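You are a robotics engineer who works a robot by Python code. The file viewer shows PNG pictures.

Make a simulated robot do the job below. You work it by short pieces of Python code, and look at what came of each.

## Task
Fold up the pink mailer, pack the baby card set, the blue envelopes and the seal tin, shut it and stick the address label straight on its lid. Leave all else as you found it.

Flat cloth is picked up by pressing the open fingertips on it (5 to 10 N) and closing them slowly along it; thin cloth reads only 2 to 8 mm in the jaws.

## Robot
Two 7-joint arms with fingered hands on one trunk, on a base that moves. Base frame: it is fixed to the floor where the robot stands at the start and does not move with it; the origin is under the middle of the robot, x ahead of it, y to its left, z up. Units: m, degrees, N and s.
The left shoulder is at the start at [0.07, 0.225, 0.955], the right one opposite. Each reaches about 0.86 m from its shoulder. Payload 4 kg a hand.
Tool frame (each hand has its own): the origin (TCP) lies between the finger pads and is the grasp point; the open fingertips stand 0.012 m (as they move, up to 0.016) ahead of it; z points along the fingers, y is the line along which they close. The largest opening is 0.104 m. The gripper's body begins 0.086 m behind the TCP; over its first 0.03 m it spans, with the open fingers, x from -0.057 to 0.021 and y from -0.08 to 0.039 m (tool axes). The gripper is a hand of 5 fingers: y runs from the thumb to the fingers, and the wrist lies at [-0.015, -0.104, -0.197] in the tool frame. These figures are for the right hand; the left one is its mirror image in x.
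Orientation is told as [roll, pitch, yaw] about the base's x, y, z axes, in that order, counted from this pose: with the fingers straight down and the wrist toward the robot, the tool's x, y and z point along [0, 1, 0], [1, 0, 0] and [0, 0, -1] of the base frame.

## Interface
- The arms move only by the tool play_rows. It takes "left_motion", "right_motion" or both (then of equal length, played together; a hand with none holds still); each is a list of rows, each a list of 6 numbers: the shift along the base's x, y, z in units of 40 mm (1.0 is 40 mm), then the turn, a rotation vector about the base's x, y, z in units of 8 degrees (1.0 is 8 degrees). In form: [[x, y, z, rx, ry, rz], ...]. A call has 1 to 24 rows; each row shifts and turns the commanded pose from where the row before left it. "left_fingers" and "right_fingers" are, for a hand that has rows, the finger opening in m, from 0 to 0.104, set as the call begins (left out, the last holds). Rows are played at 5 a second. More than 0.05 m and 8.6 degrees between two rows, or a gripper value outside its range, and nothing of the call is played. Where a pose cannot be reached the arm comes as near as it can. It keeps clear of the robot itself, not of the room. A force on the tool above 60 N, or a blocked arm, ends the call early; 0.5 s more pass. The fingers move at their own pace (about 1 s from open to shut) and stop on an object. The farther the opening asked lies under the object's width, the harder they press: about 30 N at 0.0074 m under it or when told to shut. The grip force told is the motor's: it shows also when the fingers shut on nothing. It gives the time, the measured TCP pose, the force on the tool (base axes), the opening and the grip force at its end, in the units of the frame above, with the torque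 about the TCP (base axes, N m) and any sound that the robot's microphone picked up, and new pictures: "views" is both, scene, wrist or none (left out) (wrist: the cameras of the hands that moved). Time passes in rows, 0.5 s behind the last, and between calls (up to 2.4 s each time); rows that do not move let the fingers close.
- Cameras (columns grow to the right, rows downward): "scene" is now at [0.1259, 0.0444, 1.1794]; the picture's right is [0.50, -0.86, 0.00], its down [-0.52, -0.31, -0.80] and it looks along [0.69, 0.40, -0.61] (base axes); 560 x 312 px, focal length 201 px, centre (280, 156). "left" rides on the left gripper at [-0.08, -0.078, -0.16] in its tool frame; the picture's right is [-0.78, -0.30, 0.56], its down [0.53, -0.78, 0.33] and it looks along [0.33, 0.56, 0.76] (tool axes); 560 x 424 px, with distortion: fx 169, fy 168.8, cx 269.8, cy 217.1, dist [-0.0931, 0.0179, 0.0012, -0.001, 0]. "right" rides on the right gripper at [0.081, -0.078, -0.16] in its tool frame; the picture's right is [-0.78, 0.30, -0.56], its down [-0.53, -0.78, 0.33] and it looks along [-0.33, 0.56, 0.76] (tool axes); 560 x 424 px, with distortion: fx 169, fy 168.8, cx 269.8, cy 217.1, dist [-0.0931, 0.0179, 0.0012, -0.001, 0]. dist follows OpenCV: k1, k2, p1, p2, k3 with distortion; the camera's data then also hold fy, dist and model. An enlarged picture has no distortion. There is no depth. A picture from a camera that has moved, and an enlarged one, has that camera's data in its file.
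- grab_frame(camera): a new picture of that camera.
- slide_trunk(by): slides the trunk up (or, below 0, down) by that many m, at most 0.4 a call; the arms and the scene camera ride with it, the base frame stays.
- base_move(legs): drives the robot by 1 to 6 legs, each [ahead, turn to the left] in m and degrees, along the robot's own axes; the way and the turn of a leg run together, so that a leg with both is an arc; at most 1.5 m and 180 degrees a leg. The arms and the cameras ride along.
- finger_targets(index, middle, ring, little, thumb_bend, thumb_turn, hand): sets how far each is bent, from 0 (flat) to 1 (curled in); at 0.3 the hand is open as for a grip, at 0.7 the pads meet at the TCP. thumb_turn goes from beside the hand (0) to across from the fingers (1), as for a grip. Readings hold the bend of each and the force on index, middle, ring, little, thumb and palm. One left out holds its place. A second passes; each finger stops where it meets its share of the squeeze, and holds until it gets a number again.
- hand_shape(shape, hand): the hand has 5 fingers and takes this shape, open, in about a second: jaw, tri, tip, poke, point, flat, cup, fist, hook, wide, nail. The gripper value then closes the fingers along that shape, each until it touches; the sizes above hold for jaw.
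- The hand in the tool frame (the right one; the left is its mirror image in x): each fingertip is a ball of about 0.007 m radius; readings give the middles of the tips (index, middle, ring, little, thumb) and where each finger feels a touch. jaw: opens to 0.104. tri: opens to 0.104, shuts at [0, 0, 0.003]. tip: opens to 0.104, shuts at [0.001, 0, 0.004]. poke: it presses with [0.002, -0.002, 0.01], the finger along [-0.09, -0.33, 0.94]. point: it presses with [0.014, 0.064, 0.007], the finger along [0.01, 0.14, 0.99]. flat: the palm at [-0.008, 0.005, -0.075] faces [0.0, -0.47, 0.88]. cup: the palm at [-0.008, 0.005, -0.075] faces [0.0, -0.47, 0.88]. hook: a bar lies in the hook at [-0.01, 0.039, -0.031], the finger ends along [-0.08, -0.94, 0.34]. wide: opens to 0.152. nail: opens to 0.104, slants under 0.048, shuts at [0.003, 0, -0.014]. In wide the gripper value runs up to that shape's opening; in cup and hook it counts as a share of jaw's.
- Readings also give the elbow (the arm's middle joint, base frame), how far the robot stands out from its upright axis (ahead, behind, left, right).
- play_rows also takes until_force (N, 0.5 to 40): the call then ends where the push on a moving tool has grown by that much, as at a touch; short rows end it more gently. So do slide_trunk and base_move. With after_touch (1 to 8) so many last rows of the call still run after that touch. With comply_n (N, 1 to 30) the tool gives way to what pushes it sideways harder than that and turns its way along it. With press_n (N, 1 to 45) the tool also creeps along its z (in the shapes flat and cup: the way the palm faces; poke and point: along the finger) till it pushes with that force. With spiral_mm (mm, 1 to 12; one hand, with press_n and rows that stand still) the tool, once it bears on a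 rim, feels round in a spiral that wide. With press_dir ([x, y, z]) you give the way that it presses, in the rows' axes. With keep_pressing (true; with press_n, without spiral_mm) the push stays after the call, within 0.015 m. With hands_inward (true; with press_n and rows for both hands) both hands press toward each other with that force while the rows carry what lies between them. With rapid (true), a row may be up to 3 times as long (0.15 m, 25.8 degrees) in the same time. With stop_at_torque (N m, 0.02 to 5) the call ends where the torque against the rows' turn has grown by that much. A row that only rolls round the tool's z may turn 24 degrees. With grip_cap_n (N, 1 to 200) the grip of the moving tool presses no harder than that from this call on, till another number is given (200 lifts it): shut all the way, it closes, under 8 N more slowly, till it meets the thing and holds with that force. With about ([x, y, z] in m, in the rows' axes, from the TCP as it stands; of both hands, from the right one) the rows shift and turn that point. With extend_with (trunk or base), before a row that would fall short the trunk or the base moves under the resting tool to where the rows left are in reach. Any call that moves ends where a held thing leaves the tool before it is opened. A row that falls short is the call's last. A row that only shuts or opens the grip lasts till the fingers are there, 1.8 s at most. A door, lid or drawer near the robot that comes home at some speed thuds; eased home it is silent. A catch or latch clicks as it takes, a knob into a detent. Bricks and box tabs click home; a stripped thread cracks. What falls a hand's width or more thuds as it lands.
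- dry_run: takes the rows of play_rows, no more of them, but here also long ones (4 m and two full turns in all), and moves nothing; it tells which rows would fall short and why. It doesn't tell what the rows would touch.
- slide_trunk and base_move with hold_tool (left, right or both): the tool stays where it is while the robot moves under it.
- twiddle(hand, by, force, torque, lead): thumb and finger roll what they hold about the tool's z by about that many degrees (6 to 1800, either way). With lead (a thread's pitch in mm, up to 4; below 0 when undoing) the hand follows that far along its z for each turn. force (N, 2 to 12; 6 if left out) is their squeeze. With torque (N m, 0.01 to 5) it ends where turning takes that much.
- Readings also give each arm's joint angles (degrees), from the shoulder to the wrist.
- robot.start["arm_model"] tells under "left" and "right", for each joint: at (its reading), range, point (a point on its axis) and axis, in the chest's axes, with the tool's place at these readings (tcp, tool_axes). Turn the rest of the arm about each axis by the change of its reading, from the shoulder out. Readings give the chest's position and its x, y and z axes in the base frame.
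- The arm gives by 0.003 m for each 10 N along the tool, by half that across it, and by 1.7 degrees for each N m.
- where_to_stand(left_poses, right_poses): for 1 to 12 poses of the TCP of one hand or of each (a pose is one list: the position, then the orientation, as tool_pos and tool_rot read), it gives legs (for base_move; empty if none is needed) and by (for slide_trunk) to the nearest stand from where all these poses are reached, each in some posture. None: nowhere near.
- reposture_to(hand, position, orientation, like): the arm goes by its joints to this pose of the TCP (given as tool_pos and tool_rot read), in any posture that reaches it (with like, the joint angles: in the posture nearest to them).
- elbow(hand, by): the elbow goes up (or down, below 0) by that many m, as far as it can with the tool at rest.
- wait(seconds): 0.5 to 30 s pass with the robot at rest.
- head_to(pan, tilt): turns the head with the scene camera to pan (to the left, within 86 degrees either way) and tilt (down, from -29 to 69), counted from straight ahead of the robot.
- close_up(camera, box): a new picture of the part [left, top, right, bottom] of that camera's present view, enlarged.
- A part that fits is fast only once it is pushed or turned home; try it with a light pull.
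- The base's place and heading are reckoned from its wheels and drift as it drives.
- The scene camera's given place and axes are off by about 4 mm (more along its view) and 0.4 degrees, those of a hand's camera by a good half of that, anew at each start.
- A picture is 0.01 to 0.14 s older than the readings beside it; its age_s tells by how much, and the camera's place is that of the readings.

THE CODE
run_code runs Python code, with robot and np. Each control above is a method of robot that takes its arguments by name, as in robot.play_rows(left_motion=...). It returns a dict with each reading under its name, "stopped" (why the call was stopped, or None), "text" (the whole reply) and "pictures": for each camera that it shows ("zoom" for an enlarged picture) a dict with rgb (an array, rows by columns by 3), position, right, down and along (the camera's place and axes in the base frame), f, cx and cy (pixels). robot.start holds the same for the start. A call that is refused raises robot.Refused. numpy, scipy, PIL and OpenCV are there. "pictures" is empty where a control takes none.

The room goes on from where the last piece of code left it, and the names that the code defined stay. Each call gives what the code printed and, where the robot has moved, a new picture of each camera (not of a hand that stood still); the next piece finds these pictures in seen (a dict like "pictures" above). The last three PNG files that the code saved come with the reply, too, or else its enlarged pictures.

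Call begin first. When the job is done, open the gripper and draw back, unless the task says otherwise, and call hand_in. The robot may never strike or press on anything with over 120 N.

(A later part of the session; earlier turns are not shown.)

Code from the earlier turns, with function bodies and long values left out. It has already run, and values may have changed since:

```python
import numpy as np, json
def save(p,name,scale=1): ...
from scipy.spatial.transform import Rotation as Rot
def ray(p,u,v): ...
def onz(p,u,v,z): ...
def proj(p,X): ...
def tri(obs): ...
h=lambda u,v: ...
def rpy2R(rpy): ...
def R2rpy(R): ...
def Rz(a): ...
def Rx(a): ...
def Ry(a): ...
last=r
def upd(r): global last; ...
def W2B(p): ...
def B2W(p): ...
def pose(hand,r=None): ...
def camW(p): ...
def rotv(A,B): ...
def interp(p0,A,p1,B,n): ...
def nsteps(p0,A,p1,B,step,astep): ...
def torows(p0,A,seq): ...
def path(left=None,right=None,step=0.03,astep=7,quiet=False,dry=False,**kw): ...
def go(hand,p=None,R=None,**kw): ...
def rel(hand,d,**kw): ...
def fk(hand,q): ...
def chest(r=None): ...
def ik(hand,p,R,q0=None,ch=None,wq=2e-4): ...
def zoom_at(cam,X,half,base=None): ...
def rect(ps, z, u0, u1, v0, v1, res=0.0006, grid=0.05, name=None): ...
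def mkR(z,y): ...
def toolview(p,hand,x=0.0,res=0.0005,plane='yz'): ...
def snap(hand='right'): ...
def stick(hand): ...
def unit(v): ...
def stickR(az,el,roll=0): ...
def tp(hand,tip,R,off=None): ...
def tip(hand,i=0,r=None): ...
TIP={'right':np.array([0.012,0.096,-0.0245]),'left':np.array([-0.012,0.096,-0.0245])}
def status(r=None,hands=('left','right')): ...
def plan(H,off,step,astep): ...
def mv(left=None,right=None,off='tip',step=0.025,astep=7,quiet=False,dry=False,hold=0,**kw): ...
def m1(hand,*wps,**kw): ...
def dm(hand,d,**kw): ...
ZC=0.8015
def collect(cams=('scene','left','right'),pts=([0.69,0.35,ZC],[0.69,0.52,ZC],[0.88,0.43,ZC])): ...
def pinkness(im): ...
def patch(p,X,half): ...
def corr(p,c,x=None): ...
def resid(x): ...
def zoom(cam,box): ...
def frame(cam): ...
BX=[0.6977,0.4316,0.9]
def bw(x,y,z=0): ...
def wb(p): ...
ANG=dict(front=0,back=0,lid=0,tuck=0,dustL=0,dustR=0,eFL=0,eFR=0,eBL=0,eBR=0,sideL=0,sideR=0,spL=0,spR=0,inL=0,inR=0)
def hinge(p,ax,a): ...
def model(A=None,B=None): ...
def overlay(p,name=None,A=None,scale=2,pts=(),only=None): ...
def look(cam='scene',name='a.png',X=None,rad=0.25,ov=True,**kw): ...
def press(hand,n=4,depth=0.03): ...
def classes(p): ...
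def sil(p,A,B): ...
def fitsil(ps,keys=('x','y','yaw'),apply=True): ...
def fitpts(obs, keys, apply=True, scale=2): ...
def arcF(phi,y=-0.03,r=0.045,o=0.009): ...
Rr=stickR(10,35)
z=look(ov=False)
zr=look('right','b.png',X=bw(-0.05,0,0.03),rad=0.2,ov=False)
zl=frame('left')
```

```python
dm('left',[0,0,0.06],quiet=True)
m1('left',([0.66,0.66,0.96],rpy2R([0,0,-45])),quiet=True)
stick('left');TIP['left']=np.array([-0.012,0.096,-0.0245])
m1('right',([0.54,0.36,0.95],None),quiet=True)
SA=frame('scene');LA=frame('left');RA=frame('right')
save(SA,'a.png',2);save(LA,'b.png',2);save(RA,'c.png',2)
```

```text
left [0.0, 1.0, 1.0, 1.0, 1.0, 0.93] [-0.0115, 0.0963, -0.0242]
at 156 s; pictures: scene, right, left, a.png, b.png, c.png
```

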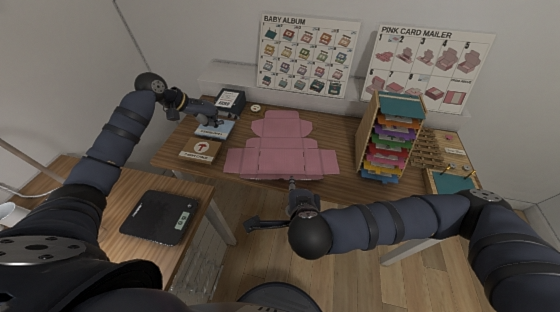

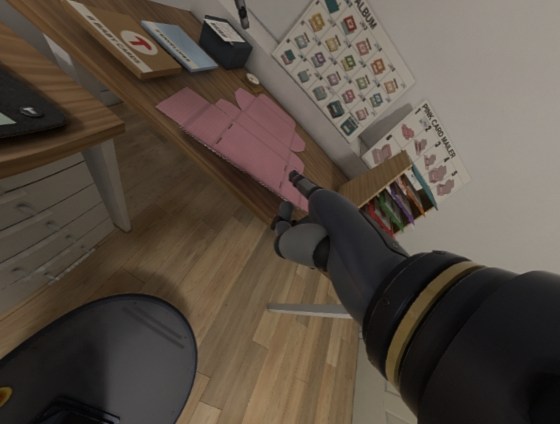

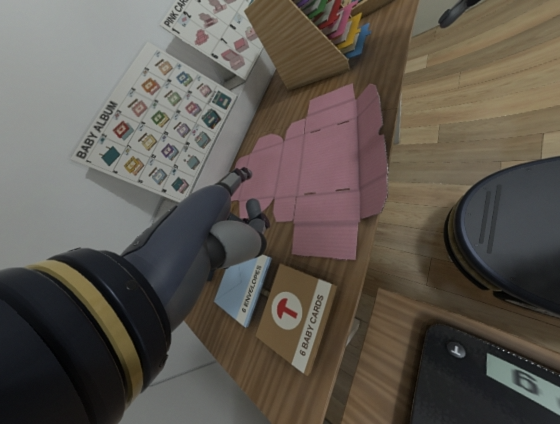

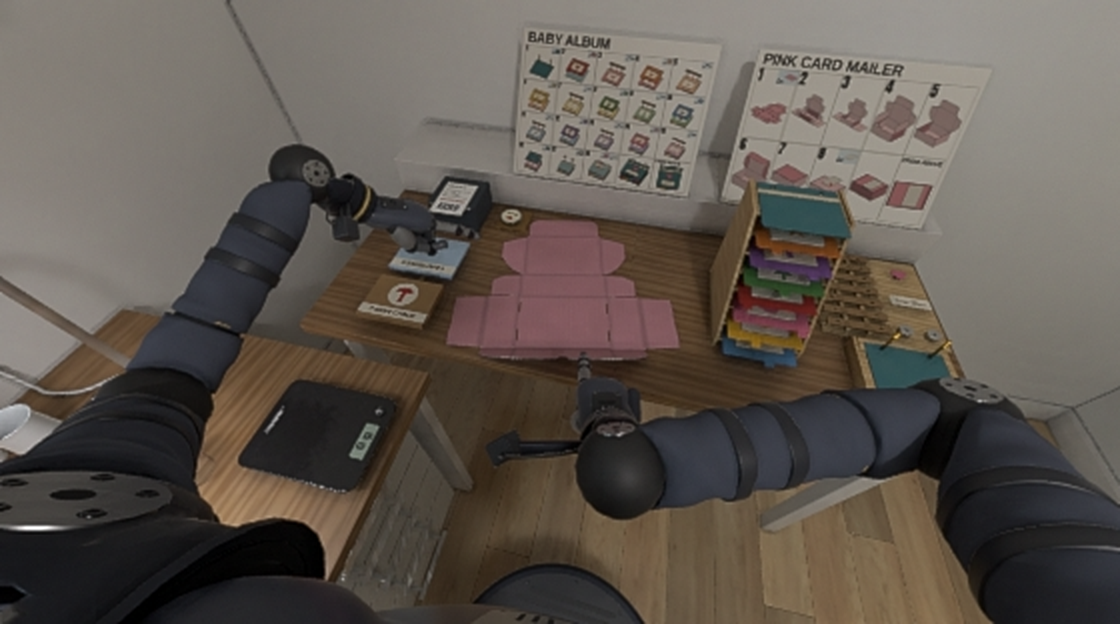

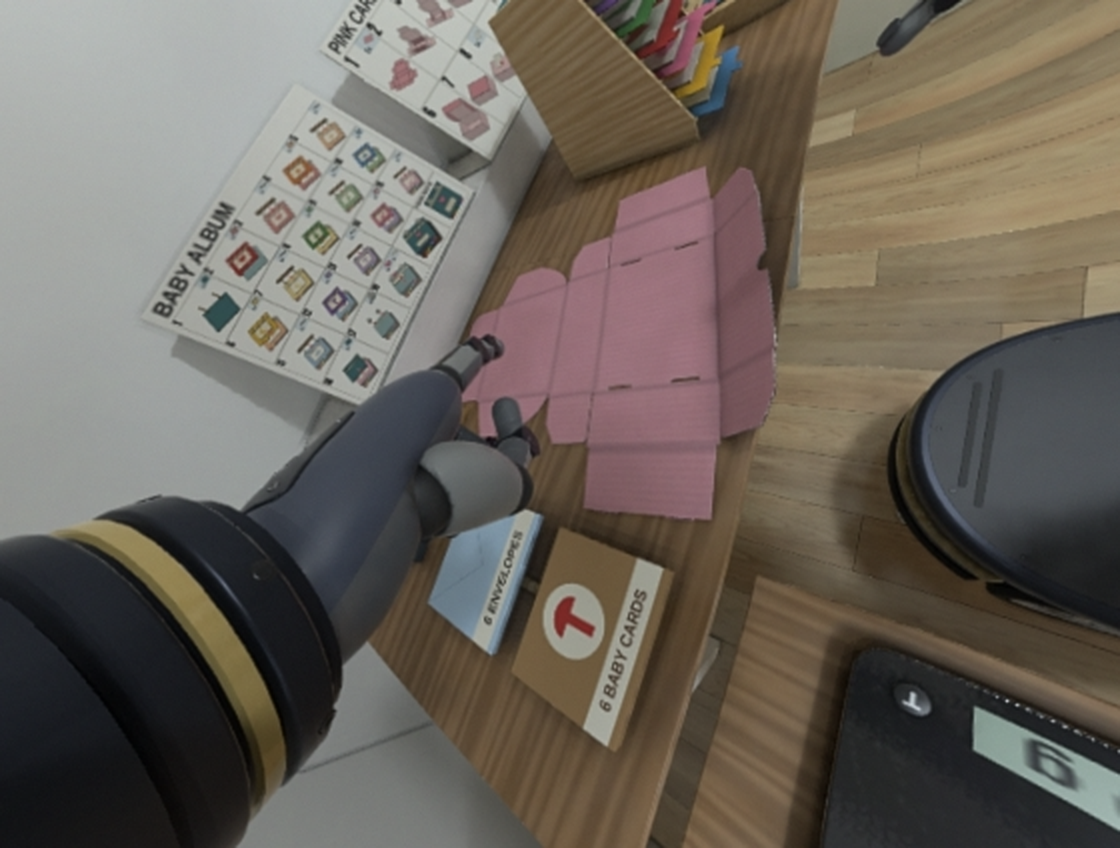

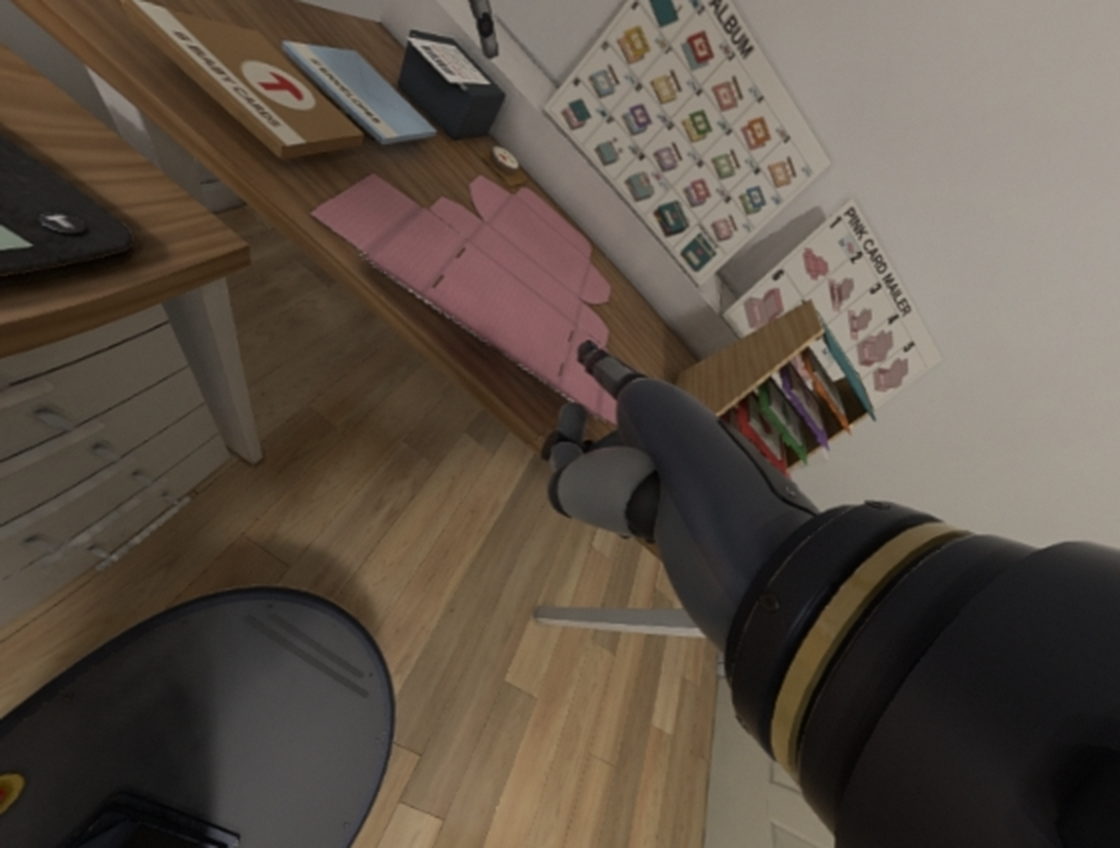

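```python
def T(*o): 
    X,e=tri([(p,*h(u,v)) for p,u,v in o]);return X.round(4),e
print('rack tb',T((SA,751,183),(LA,490,22),(RA,809,300)))
print('rack bf',T((SA,712,345),(LA,698,135)),'bb',T((LA,577,178),(RA,678,378)))
print('rack tf',T((SA,757,212),(RA,822,332)))
print('cards',T((LA,662,566),(RA,304,142),(SA,425,316)),T((LA,558,529),(RA,362,134),(SA,443,284)),T((LA,608,746),(SA,361,304)))
print('env',T((LA,533,511),(RA,391,139),(SA,452,275)),T((LA,489,653),(RA,283,43),(SA,390,264)))
print('printer',T((RA,505,95),(SA,489,181)),T((RA,411,31),(SA,444,176)))
OBS={'rack':([0.70,-0.04,0.8],[0.88,0.135,1.09]),'lamp':([0.05,0.74,1.15],[0.14,1.1,1.2]),'table':([0.585,-0.45,0.76],[1.1,0.97,0.80]),'desk':([-1,0.665,0.69],[0.585,1.3,0.76]),
 'goods':([0.61,0.69,0.8],[0.86,0.85,0.84]),'printer':([0.92,0.69,0.8],[1.06,0.83,0.875]),'ledge':([1.055,-0.4,0.8],[1.3,1,1.2])}
def handpts(hand,p,R,shape='stick'):
    s=1 if hand=='right' else -1
    P=[(0.081,-0.09,-0.175,0.028),(0.03,-0.1,-0.19,0.015),(-0.015,-0.104,-0.197,0.04),(-0.015,-0.065,-0.14,0.04),(-0.015,-0.025,-0.11,0.028),(0.005,0.025,-0.078,0.014),(-0.02,0.025,-0.078,0.014),(-0.045,0.02,-0.08,0.014),(0.005,-0.03,-0.08,0.018)]
    if shape=='stick': P+=[(0.012,0.096,-0.0245,0.008),(0.012,0.065,-0.047,0.009),(0.013,0.037,-0.033,0.009),(0.013,0.012,-0.024,0.011),(0.01,-0.018,-0.046,0.013),(-0.01,0.022,-0.03,0.009),(-0.045,0.018,-0.04,0.009),(-0.045,-0.008,-0.045,0.009)]
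    P=np.array(P);return p+(P[:,:3]*[s,1,1])@R.T,P[:,3]
def armpts(hand,q,shape='stick'):
    c,C=chest();p,R,pts,ax=fk(hand,q);pts=c+pts@C.T
    A=[pts[1]+(pts[3]-pts[1])*t for t in np.linspace(0.3,1,6)]+[pts[3]+(pts[5]-pts[3])*t for t in np.linspace(0.15,1,7)]
    Hh,r=handpts(hand,c+C@p,C@R,shape);return np.vstack([A,Hh]),np.r_[[0.055]*6,[0.048]*7,r]
def clear(P,r):
    out={}
    for n,(lo,hi) in OBS.items():
        d=np.linalg.norm(np.maximum(0,np.maximum(np.array(lo)-P,P-np.array(hi))),axis=1)-r
        if d.min()<0.04: out[n]=(round(float(d.min()),3),int(d.argmin()))
    return out
def chk(hand,wps,off=None,shape='stick',other=True):
    q=last[hand+'_joint angles'];oh='left' if hand=='right' else 'right';Po,ro=armpts(oh,last[oh+'_joint angles'],'x')
    for p,R in wps:
        q,e,ea=ik(hand,*tp(hand,p,R,off),q0=q);P,r=armpts(hand,q,shape)
        do=(np.linalg.norm(P[:,None]-Po[None],axis=2)-r[:,None]-ro[None]).min()
        print(np.round(p,3),q.round().astype(int).tolist(),'err %.3f %.1f'%(e,ea),clear(P,r),'other %.3f'%do)
upd(robot.hand_shape(shape='jaw',hand='right'))
m1('right',(bw(0.0,0.0,0.10),rpy2R([0,0,25])),(bw(0.015,0.0,0.03),None),off='tcp',right_fingers=0.06)
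print(last['right_fingertips'],[wb(tip('right',i)) for i in range(5)])
z=look()
```

```text
rack tb (array([0.9275, 0.1375, 1.0363]), [0.0032, 0.0011, 0.0037])
rack bf (array([0.722 , 0.1344, 0.8092]), [0.0007, 0.0007]) bb (array([0.9278, 0.1362, 0.8033]), [0.0019, 0.0019])
rack tf (array([0.8441, 0.129 , 1.0348]), [0.0009, 0.0009])
cards (array([0.6242, 0.68  , 0.844 ]), [0.0075, 0.0061, 0.005]) (array([0.7219, 0.6903, 0.8318]), [0.0012, 0.0021, 0.0026]) (array([0.6071, 0.7974, 0.8734]), [0.0023, 0.0023])
env (array([0.7581, 0.6834, 0.8285]), [0.0007, 0.0021, 0.0027]) (array([0.7537, 0.8324, 0.8241]), [0.002, 0.0029, 0.0036])
printer (array([1.0494, 0.7041, 0.8681]), [0.0011, 0.0011]) (array([1.048 , 0.8608, 0.8428]), [0.0315, 0.0315])
R tcp [0.7275 0.4325 0.8306] tip [0.7584 0.4531 0.8263] F [-0.  -0.5 -0.4] w 0.0609 g 0.1 ff [0.0, 0.0, 0.1, 0.0, 0.0, 0.0] q [65, -9, -93, 45, 45, -44, 45]
[[0.0055, 0.0367, 0.0043], [-0.0111, 0.0367, 0.004], [-0.0271, 0.0379, -0.0002], [-0.0418, 0.0363, -0.0113], [-0.0001, -0.038, 0.0033]] [array([0.0504, 0.013 , 0.0248]), array([ 0.0538, -0.0032,  0.0252]), array([ 0.0583, -0.0186,  0.0295]), array([ 0.0598, -0.0333,  0.0406]), array([-0.0215, -0.0079,  0.0257])]
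at 161 s; pictures: scene, right, a.png
```

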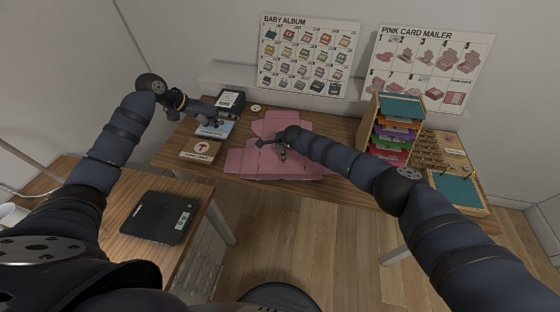

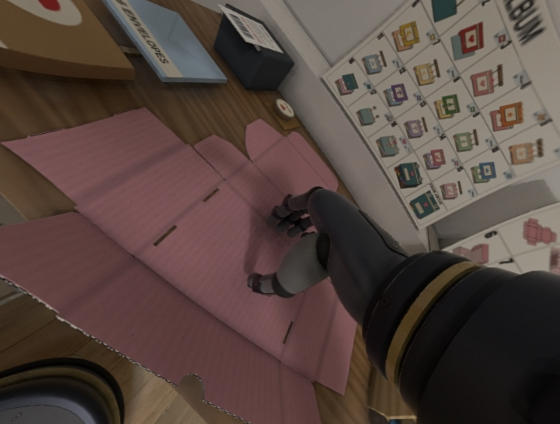

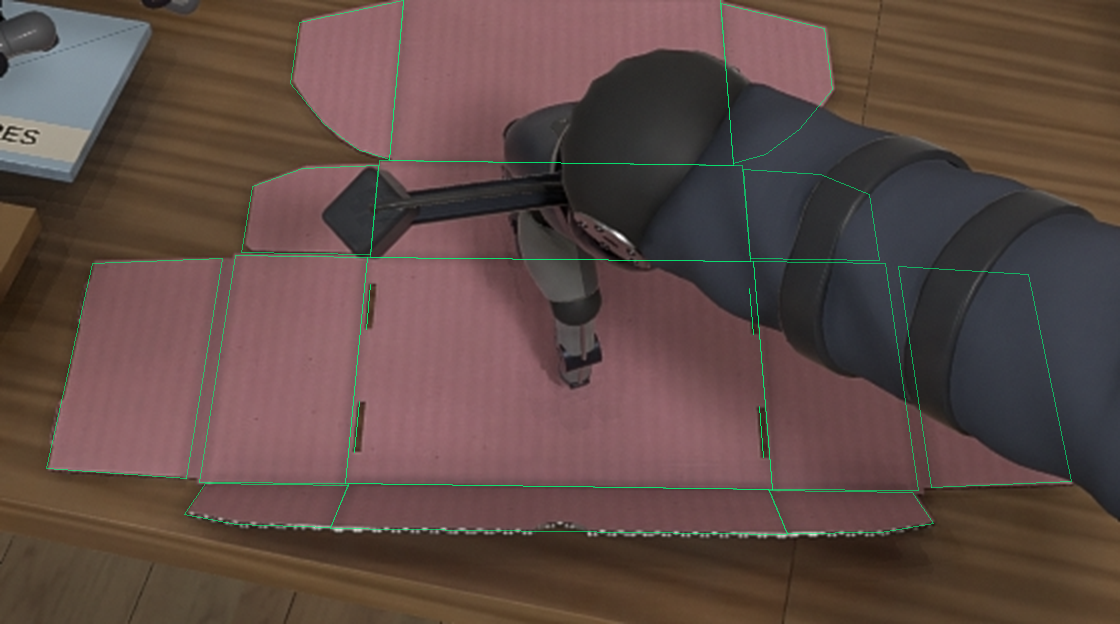

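```python
OBS['rack']=([0.71,-0.04,0.8],[0.93,0.138,1.04])
def still(hand,n=3,**kw):
    r=upd(robot.play_rows(**{hand+'_motion':[[0.]*6]*n},**kw));status(r,[hand]);return r
def drag(hand,B1,frac=1.0,n=8,**kw):
    p,R=pose(hand);B1=np.array(BX)+(np.array(B1)-BX)*frac;loc=wb(p)
    p1=np.array([B1[0],B1[1],ZC])+Rz(B1[2])@loc;p1[2]=p[2]
    m1(hand,(p1,Rz(B1[2]-BX[2])@R),off='tcp',step=0.005,astep=1.5,press_n=n,press_dir=[0,0,-1],**kw);BX[:]=list(B1)
def refit(cams=('scene','right','left'),keys=('x','y','yaw'),show=('scene',),X=None,rad=0.27):
    ps={}
    for c in cams:
        b=frame(c);X_=bw(0,0,0.04) if X is None else X
        ps[c]=zoom_at(c,X_,max(47,rad/np.linalg.norm(X_-b['position'])*b['f']),b) if c=='scene' else b
    if keys: fitsil(list(ps.values()),keys)
    for c,n in zip(show,'abc'): overlay(ps[c],n+'.png')
    return ps
dm('right',[0,0,-0.025],step=0.003,until_force=1.5,quiet=True)
still('right',6,press_n=8,press_dir=[0,0,-1])
drag('right',[0.6125,0.43,0.9],0.5);print(BX)
ps=refit()
```

```text
R tcp [0.7268 0.4326 0.8141] tip [0.7578 0.4532 0.8099] F [-0.1  0.4 -0.4] w 0.0608 g 0.0 ff [0.2, 0.0, 0.1, 0.0, 0.0, 0.0] q [64, -10, -93, 42, 44, -42, 45]
  >> stopped in row 7 (right hand): the force on the tool changed by as much as was asked; the commanded pose now lies on the row's line, as far along as the tool got ["stopped in row 7 (right hand): the force on the tool changed by as much as was asked; the commanded pose now lies on the row's line, as far along as the tool got"]
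R tcp [0.7266 0.4331 0.8138] tip [0.7575 0.4536 0.8096] F [ 0.9 -0.5  6.6] w 0.06 g 0.0 ff [2.9, 0.9, 0.1, 0.1, 3.3, 0.0] q [64, -11, -93, 42, 44, -42, 44]
R tcp [0.68   0.432  0.8143] tip [0.7128 0.4493 0.8101] F [3.9 0.1 9. ] w 0.0552 g 0.1 ff [0.1, 1.0, 0.1, 0.1, 7.7, 0.1] q [62, -5, -94, 59, 32, -53, 63]
[np.float64(0.6624117076368652), np.float64(0.4294611202815391), np.float64(7.024837271972268)]
fit [ 0.7072  0.4278 13.0038] {} 3953.0
at 167 s; pictures: scene, right, a.png
```

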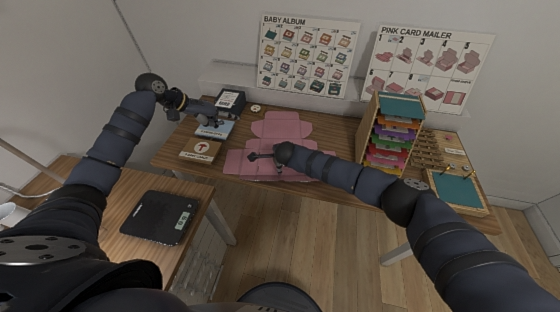

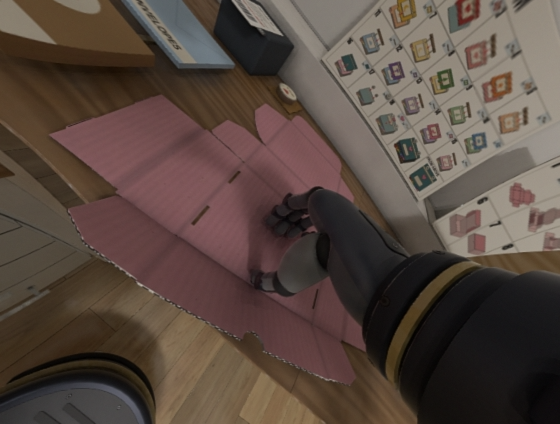

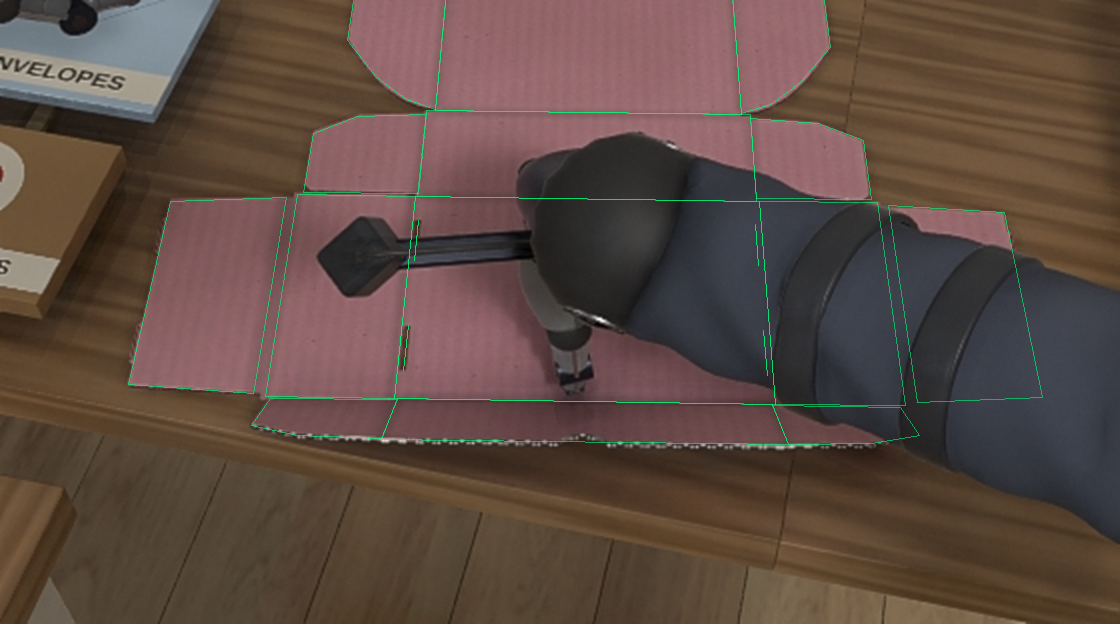

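```python
dm('right',[0,0,0.07],quiet=True)
ps=refit(keys=('x','y','yaw','front'),show=())
def frontpinch(phi,y=0.005,r=0.046):
    c,s_=np.cos(np.radians(phi)),np.sin(np.radians(phi))
    return bw(-0.066-r*c,y,r*s_-0.0008),Rz(BX[2])@mkR([c,0,-s_],[s_,0,c])
pp,Rp=frontpinch(ANG['front'])
chk('right',[(pp-Rp[:,2]*0.05,Rp),(pp,Rp),(pp+[-0.1,0,0],Rz(-12)@Rp)],off=[0,0,0],shape='jaw')
m1('right',(pp-Rp[:,2]*0.06+[0,0,0.02],Rp),pp-Rp[:,2]*0.04,off='tcp',right_fingers=0.022)
m1('right',pp,off='tcp',step=0.006,hold=2)
look('right','b.png',X=pp,rad=0.13);z=look()
```

```text
fit [ 0.7037  0.4273 12.8361] {'front': np.float64(40.5)} 2713.0
[0.567 0.401 0.863] [43, 8, -108, 92, -47, -84, 106] err 0.000 0.0 {} other 0.266
[0.604 0.41  0.831] [43, 4, -108, 79, -47, -78, 113] err 0.000 0.0 {} other 0.270
[0.504 0.41  0.831] [32, -2, -109, 83, -52, -99, 106] err 0.000 0.0 {} other 0.243
R tcp [0.5746 0.4043 0.854 ] tip [0.5876 0.4129 0.8653] F [ 0.3  1.4 -1.2] w 0.0217 g 0.0 ff [0.0, 0.0, 0.0, 0.1, 0.0, 0.0] q [47, 5, -113, 89, -43, -86, 111]
R tcp [0.6052 0.4096 0.8292] tip [0.6182 0.4182 0.8406] F [-0.   0.2  0.1] w 0.0217 g 0.0 ff [0.0, 0.0, 0.1, 0.0, 0.0, 0.1] q [47, 3, -112, 79, -44, -80, 115]
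at 172 s; pictures: scene, right, b.png, a.png
```

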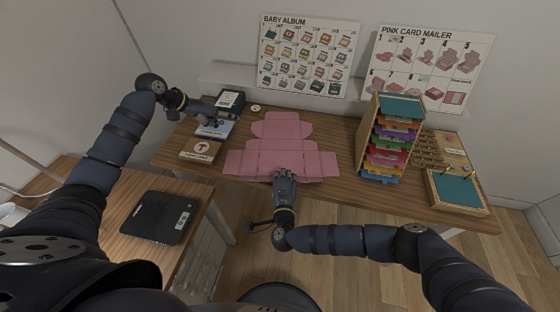

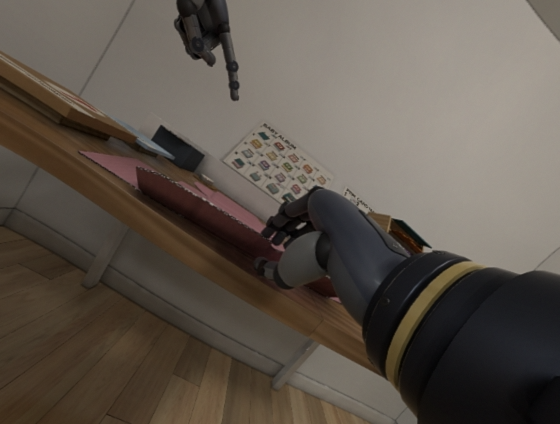

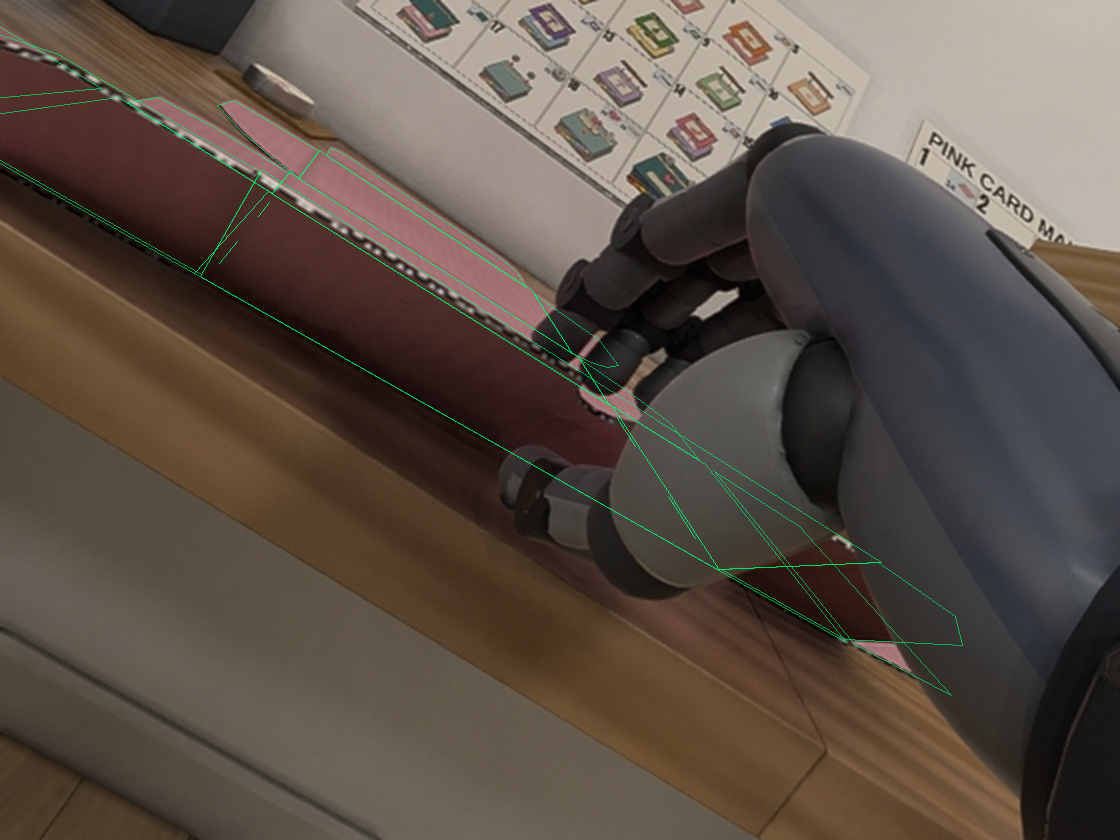

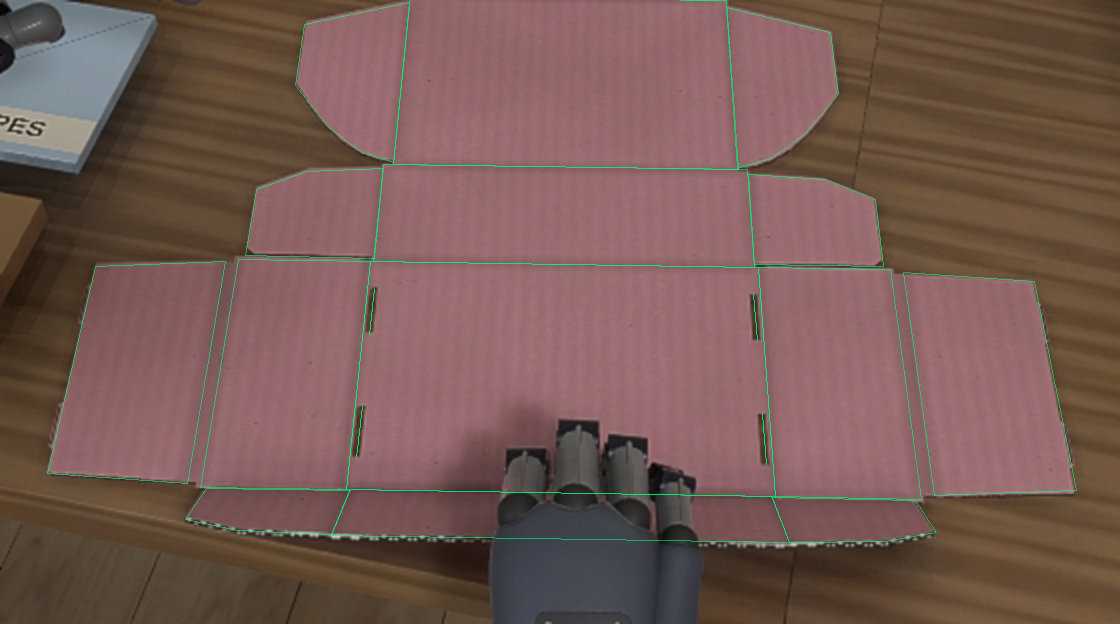

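```python
still('right',5,right_fingers=0.0,grip_cap_n=15)
def carry(hand,B1,dz=0,**kw):
    p,R=pose(hand);B1=np.array(B1,float);loc=wb(p)
    p1=np.array([B1[0],B1[1],ZC])+Rz(B1[2])@loc;p1[2]=p[2]+dz
    m1(hand,(p1,Rz(B1[2]-BX[2])@R),off='tcp',step=0.006,astep=1.5,hold=2,**kw);BX[:]=list(B1)
carry('right',[0.66,0.425,0.9])
ps=refit(keys=('x','y','yaw','front'))
```

```text
R tcp [0.6054 0.4095 0.8293] tip [0.6087 0.4171 0.8314] F [ 0.  -0.   0.3] w 0.0001 g 14.7 ff [6.5, 3.7, 3.1, 0.4, 13.2, 0.0] q [47, 3, -112, 79, -44, -80, 115]
R tcp [0.5588 0.4292 0.8305] tip [0.5636 0.436  0.8326] F [0.  0.1 0.3] w 0.0001 g 15.3 ff [6.5, 4.0, 2.9, 0.6, 13.4, 0.1] q [34, -5, -103, 74, -51, -91, 106]
fit [ 0.6604  0.4258 -0.9516] {'front': np.float64(35.0)} 3243.0
at 176 s; pictures: scene, right, a.png
```

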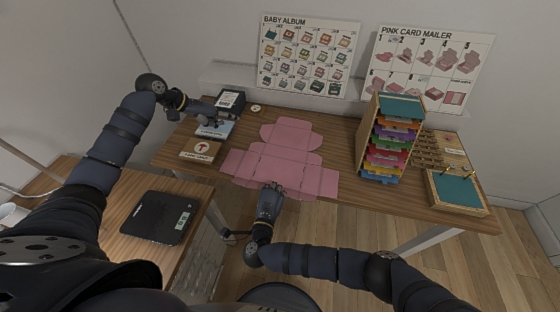

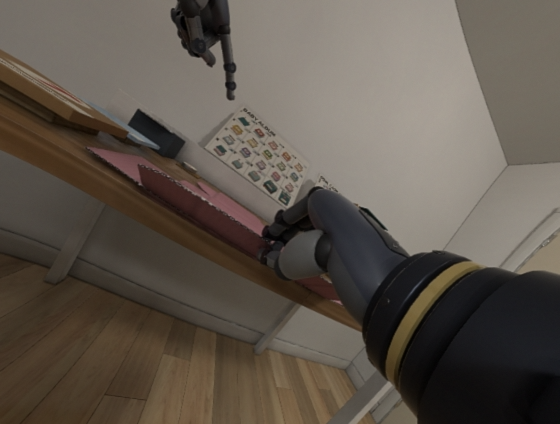

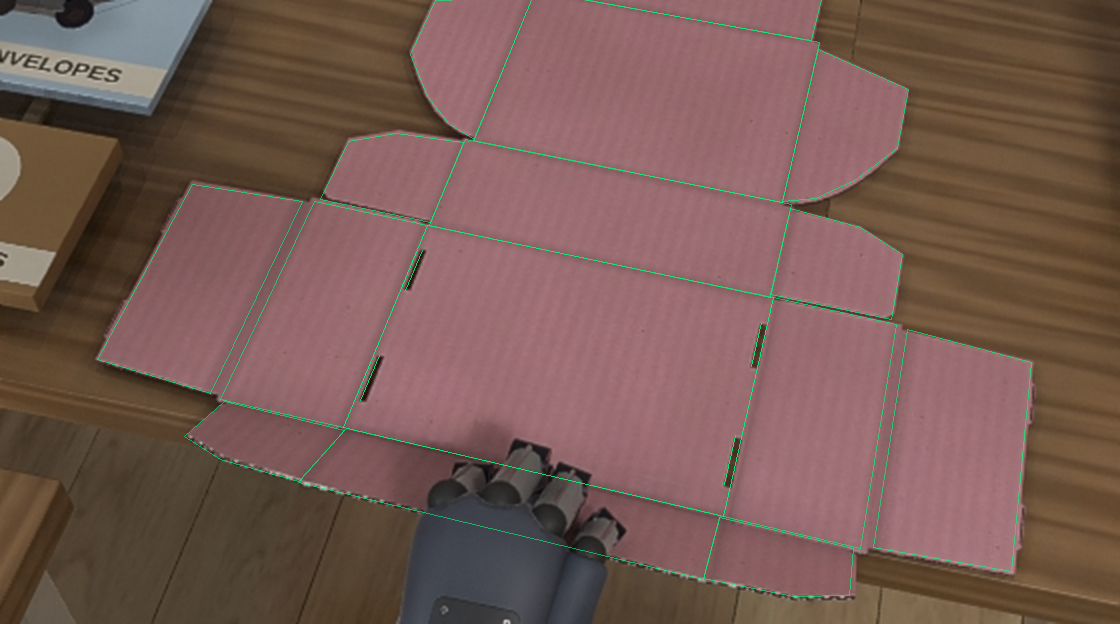

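```python
def turn_about(hand,c,ax,deg,n=None,**kw):
    p,R=pose(hand);n=n or max(1,int(np.ceil(abs(deg)/3)));w=[]
    for k in range(1,n+1):
        M=Rot.from_rotvec(unit(ax)*deg*k/n,degrees=True).as_matrix();w.append((c+M@(p-c),M@R))
    return m1(hand,*w,off='tcp',**kw)
print(tip('left'))
cF=bw(-0.066,0,-0.001);ayF=Rz(BX[2])@[0,1,0]
turn_about('right',cF,ayF,-27,hold=3)
print(last['right_moment'])
z=look();look('left','b.png',X=bw(0.1,0.05,0.02),rad=0.25)
```

```text
[0.7198 0.5871 0.9863]
R tcp [0.5529 0.4271 0.8224] tip [0.5572 0.4339 0.8254] F [-0.4 -0.6  1. ] w 0.0001 g 15.4 ff [6.3, 3.6, 3.2, 1.1, 13.6, 0.1] q [27, -7, -102, 62, -68, -91, 114]
  >> None ["right hand out of reach, approached as far as the arm can: row 6 (row 6: the arm would meet the robot's body; short by 0.002 m and 3.0 degrees)"]
Traceback (most recent call last):
  File "code34", line 9, in <module>
    turn_about('right',cF,ayF,-27,hold=3)
    ~~~~~~~~~~^^^^^^^^^^^^^^^^^^^^^^^^^^^
  File "code34", line 6, in turn_about
    return m1(hand,*w,off='tcp',**kw)
  File "code20", line 36, in m1
    def m1(hand,*wps,**kw): return mv(**{hand:[w if isinstance(w,tuple) else (w,None) for w in wps]},**kw)
                                   ~~^^^^^^^^^^^^^^^^^^^^^^^^^^^^^^^^^^^^^^^^^^^^^^^^^^^^^^^^^^^^^^^^^^^^^
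  File "code20", line 34, in mv
    if bad: raise RuntimeError('out of reach')
            ^^^^^^^^^^^^^^^^^^^^^^^^^^^^^^^^^^
RuntimeError: out of reach
at 178 s; pictures: scene, right
```

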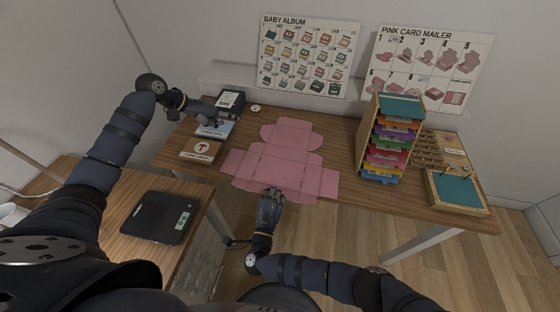

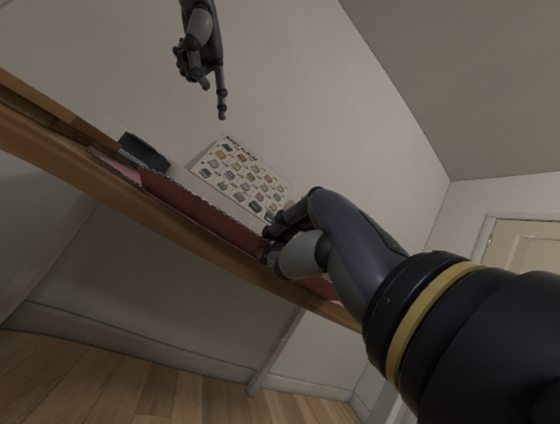

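```python
upd(robot.elbow(hand='right',by=0.1));status(None,['right']);print(B2W(last['right_elbow']),wb(pose('right')[0]))
dm('right',[-0.003,0,-0.014],step=0.003,hold=3)
z=look();look('left','b.png',X=bw(0.1,0.05,0.02),rad=0.25)
```

```text
R tcp [0.5527 0.4272 0.8227] tip [0.557  0.434  0.8257] F [-0.3  0.4  0.7] w 0.0001 g 15.0 ff [6.5, 3.6, 3.0, 0.9, 13.4, 0.0] q [36, -10, -117, 62, -52, -99, 118]
  >> None ['right hand out of reach, approached as far as the arm can: row 1']
[0.3467 0.1499 0.9904] [-0.1076 -0.0004  0.0212]
R tcp [0.552  0.4284 0.8183] tip [0.5563 0.4352 0.8213] F [-0.8  1.2  1.8] w 0.0001 g 14.5 ff [6.7, 4.4, 3.5, 0.9, 13.7, 0.1] q [35, -10, -115, 61, -54, -98, 118]
  >> None ["right hand out of reach, approached as far as the arm can: row 3 (row 3: the arm would meet the robot's body; short by 0.003 m and 0.0 degrees)"]
Traceback (most recent call last):
  File "code35", line 3, in <module>
    dm('right',[-0.003,0,-0.014],step=0.003,hold=3)
    ~~^^^^^^^^^^^^^^^^^^^^^^^^^^^^^^^^^^^^^^^^^^^^^
  File "code20", line 37, in dm
    def dm(hand,d,**kw): return m1(hand,pose(hand)[0]+np.array(d,float),off='tcp',**kw)
                                ~~^^^^^^^^^^^^^^^^^^^^^^^^^^^^^^^^^^^^^^^^^^^^^^^^^^^^^
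  File "code20", line 36, in m1
    def m1(hand,*wps,**kw): return mv(**{hand:[w if isinstance(w,tuple) else (w,None) for w in wps]},**kw)
                                   ~~^^^^^^^^^^^^^^^^^^^^^^^^^^^^^^^^^^^^^^^^^^^^^^^^^^^^^^^^^^^^^^^^^^^^^
  File "code20", line 34, in mv
    if bad: raise RuntimeError('out of reach')
            ^^^^^^^^^^^^^^^^^^^^^^^^^^^^^^^^^^
RuntimeError: out of reach
at 179 s; pictures: scene, right
```

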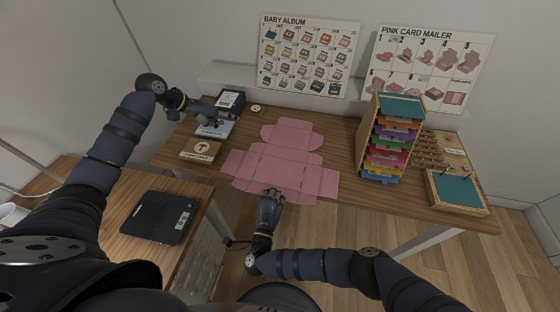

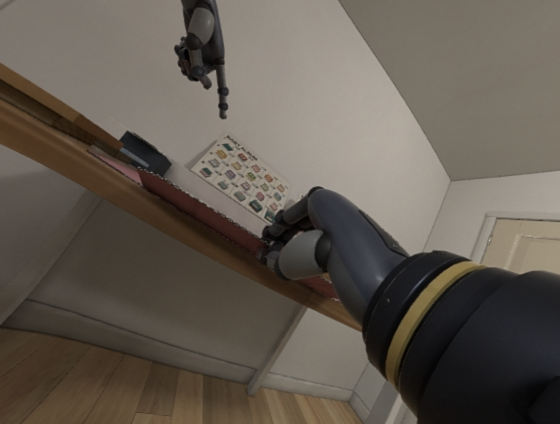

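```python
upd(robot.slide_trunk(by=-0.08,hold_tool='both'));status();print(B2W(last['right_elbow']),B2W(last['left_elbow']),chest()[0])
dm('right',[-0.002,0,-0.010],step=0.003,hold=3)
ANG['front']=10
z=look();look('left','b.png',X=bw(0.1,0.05,0.02),rad=0.25)
```

```text
L tcp [0.6592 0.6624 0.9621] tip [0.7193 0.5863 0.987 ] F [-0.5  0.2  1.1] w 0.0453 g 0.1 ff [0.0, 0.1, 0.0, 0.0, 0.1, 0.0] q [35, 50, -8, 92, 75, -89, -30]
R tcp [0.5526 0.4282 0.818 ] tip [0.5572 0.434  0.8201] F [-0.1  0.   1. ] w 0.0001 g 14.8 ff [5.6, 4.5, 3.7, 0.5, 12.9, 0.0] q [42, -6, -112, 80, -52, -103, 106]
[0.3789 0.1229 0.9297] [0.3244 0.7739 1.0135] [0.1008 0.3023 1.1768]
R tcp [0.5498 0.4285 0.809 ] tip [0.555  0.4351 0.8111] F [0.  0.2 4.4] w 0.0001 g 15.0 ff [8.9, 6.2, 3.7, 0.0, 13.9, 0.0] q [37, -5, -107, 78, -59, -99, 104]
at 183 s; pictures: scene, right, a.png, b.png
```

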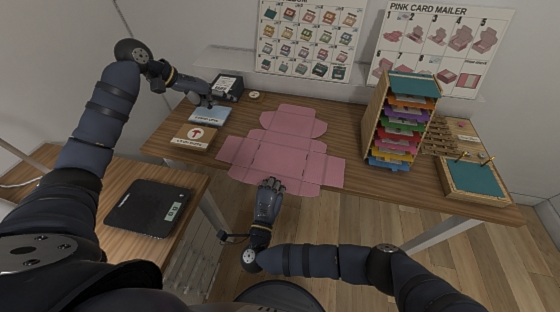

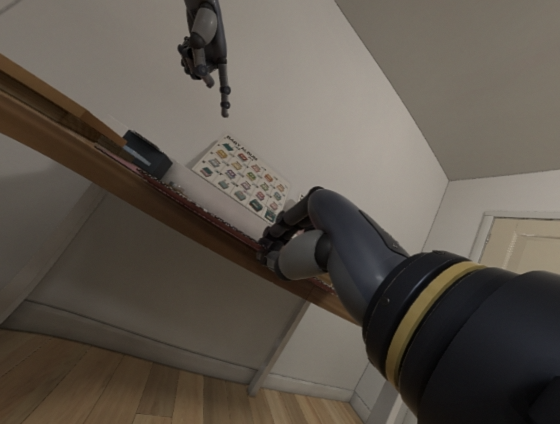

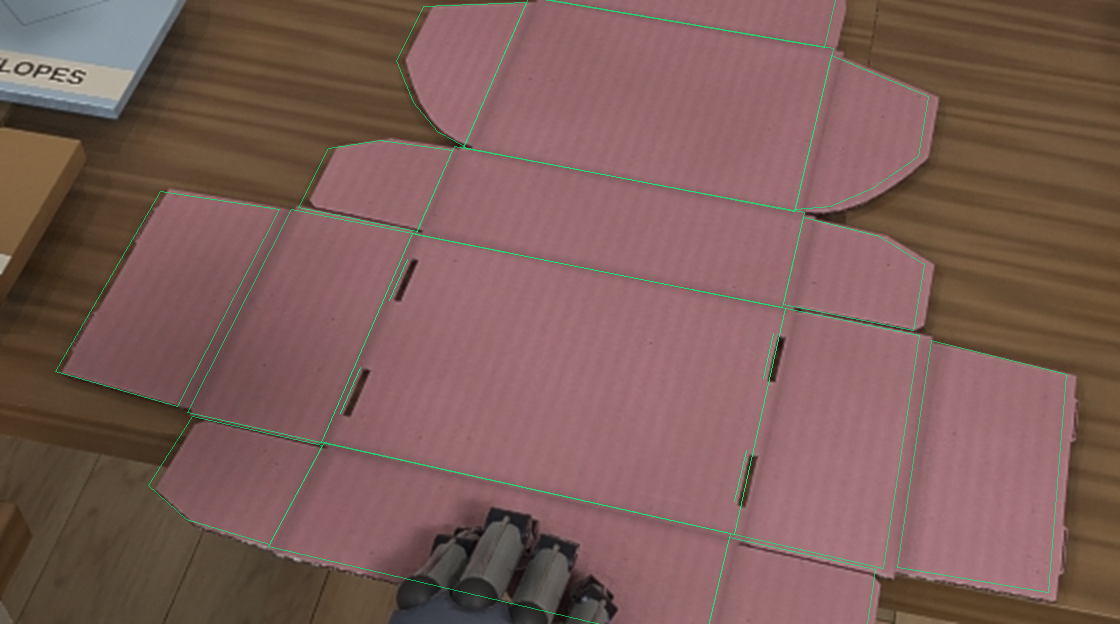

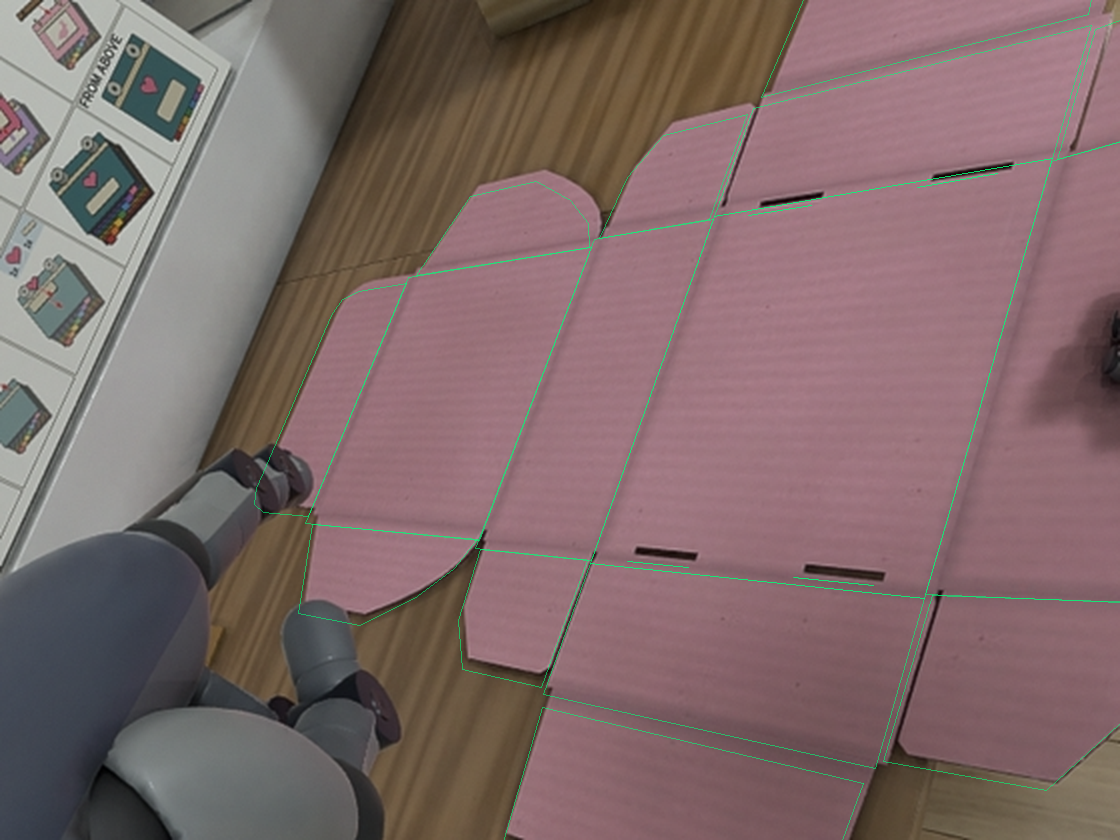

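```python
c,s_=np.cos(np.radians(42)),np.sin(np.radians(42))
m1('right',([0.558,0.428,0.83],mkR([c,0,-s_],[s_,0,c])),off='tcp',step=0.006,astep=4)
ps=refit(keys=('x','y','yaw','front'),show=())
carry('right',[0.656,0.40,0.9])
ps=refit(keys=('x','y','yaw','front'))
def arcB(phi,y=0.115,r=0.135,o=0.010):
    c,s_=np.cos(np.radians(phi)),np.sin(np.radians(phi));return bw(0.066+r*c+o*s_,y,r*s_-o*c)
chk('left',[(bw(0.19,0.17,0.10),stickR(-60,42)),(bw(0.19,0.16,0.022),stickR(-60,42)),(bw(0.195,0.115,0.05),stickR(-65,22)),(arcB(45),stickR(-75,15)),(arcB(70),stickR(-90,10)),(arcB(90),stickR(-95,10)),(arcB(115),stickR(-100,10))])
```

```text
R tcp [0.5582 0.4275 0.8303] tip [0.5639 0.434  0.8311] F [0.4 0.  0.4] w 0.0001 g 14.8 ff [6.8, 3.4, 2.2, 0.1, 12.4, 0.0] q [34, -2, -94, 90, -51, -93, 90]
fit [ 0.6626  0.419  -3.8103] {'front': np.float64(31.6)} 4311.0
R tcp [0.5518 0.3992 0.8297] tip [0.557  0.4061 0.8305] F [-0.6 -0.4  0.1] w 0.0001 g 14.8 ff [6.7, 3.6, 2.1, 0.1, 12.2, 0.1] q [34, 6, -95, 99, -51, -90, 90]
fit [0.656  0.3988 0.5245] {'front': np.float64(31.5)} 3679.0
[0.844 0.571 0.902] [79, 23, -32, 7, 67, -79, -82] err 0.001 0.2 {} other 0.215
[0.844 0.561 0.824] [71, 22, -32, 7, 71, -71, -85] err 0.006 1.9 {'table': (0.017, 22), 'goods': (0.013, 29)} other 0.192
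[0.85  0.516 0.852] [67, 21, -18, 7, 79, -72, -99] err 0.013 3.9 {'table': (0.022, 25)} other 0.178
[0.823 0.515 0.89 ] [68, 23, -17, 7, 83, -81, -105] err 0.019 5.9 {} other 0.186
[0.776 0.515 0.925] [70, 24, -29, 7, 95, -93, -112] err 0.026 8.2 {} other 0.193
[0.731 0.514 0.936] [71, 25, -45, 7, 109, -101, -114] err 0.015 4.6 {} other 0.196
[0.673 0.514 0.928] [69, 26, -49, 7, 112, -108, -117] err 0.000 0.1 {} other 0.178
at 186 s; pictures: scene, right, a.png
```

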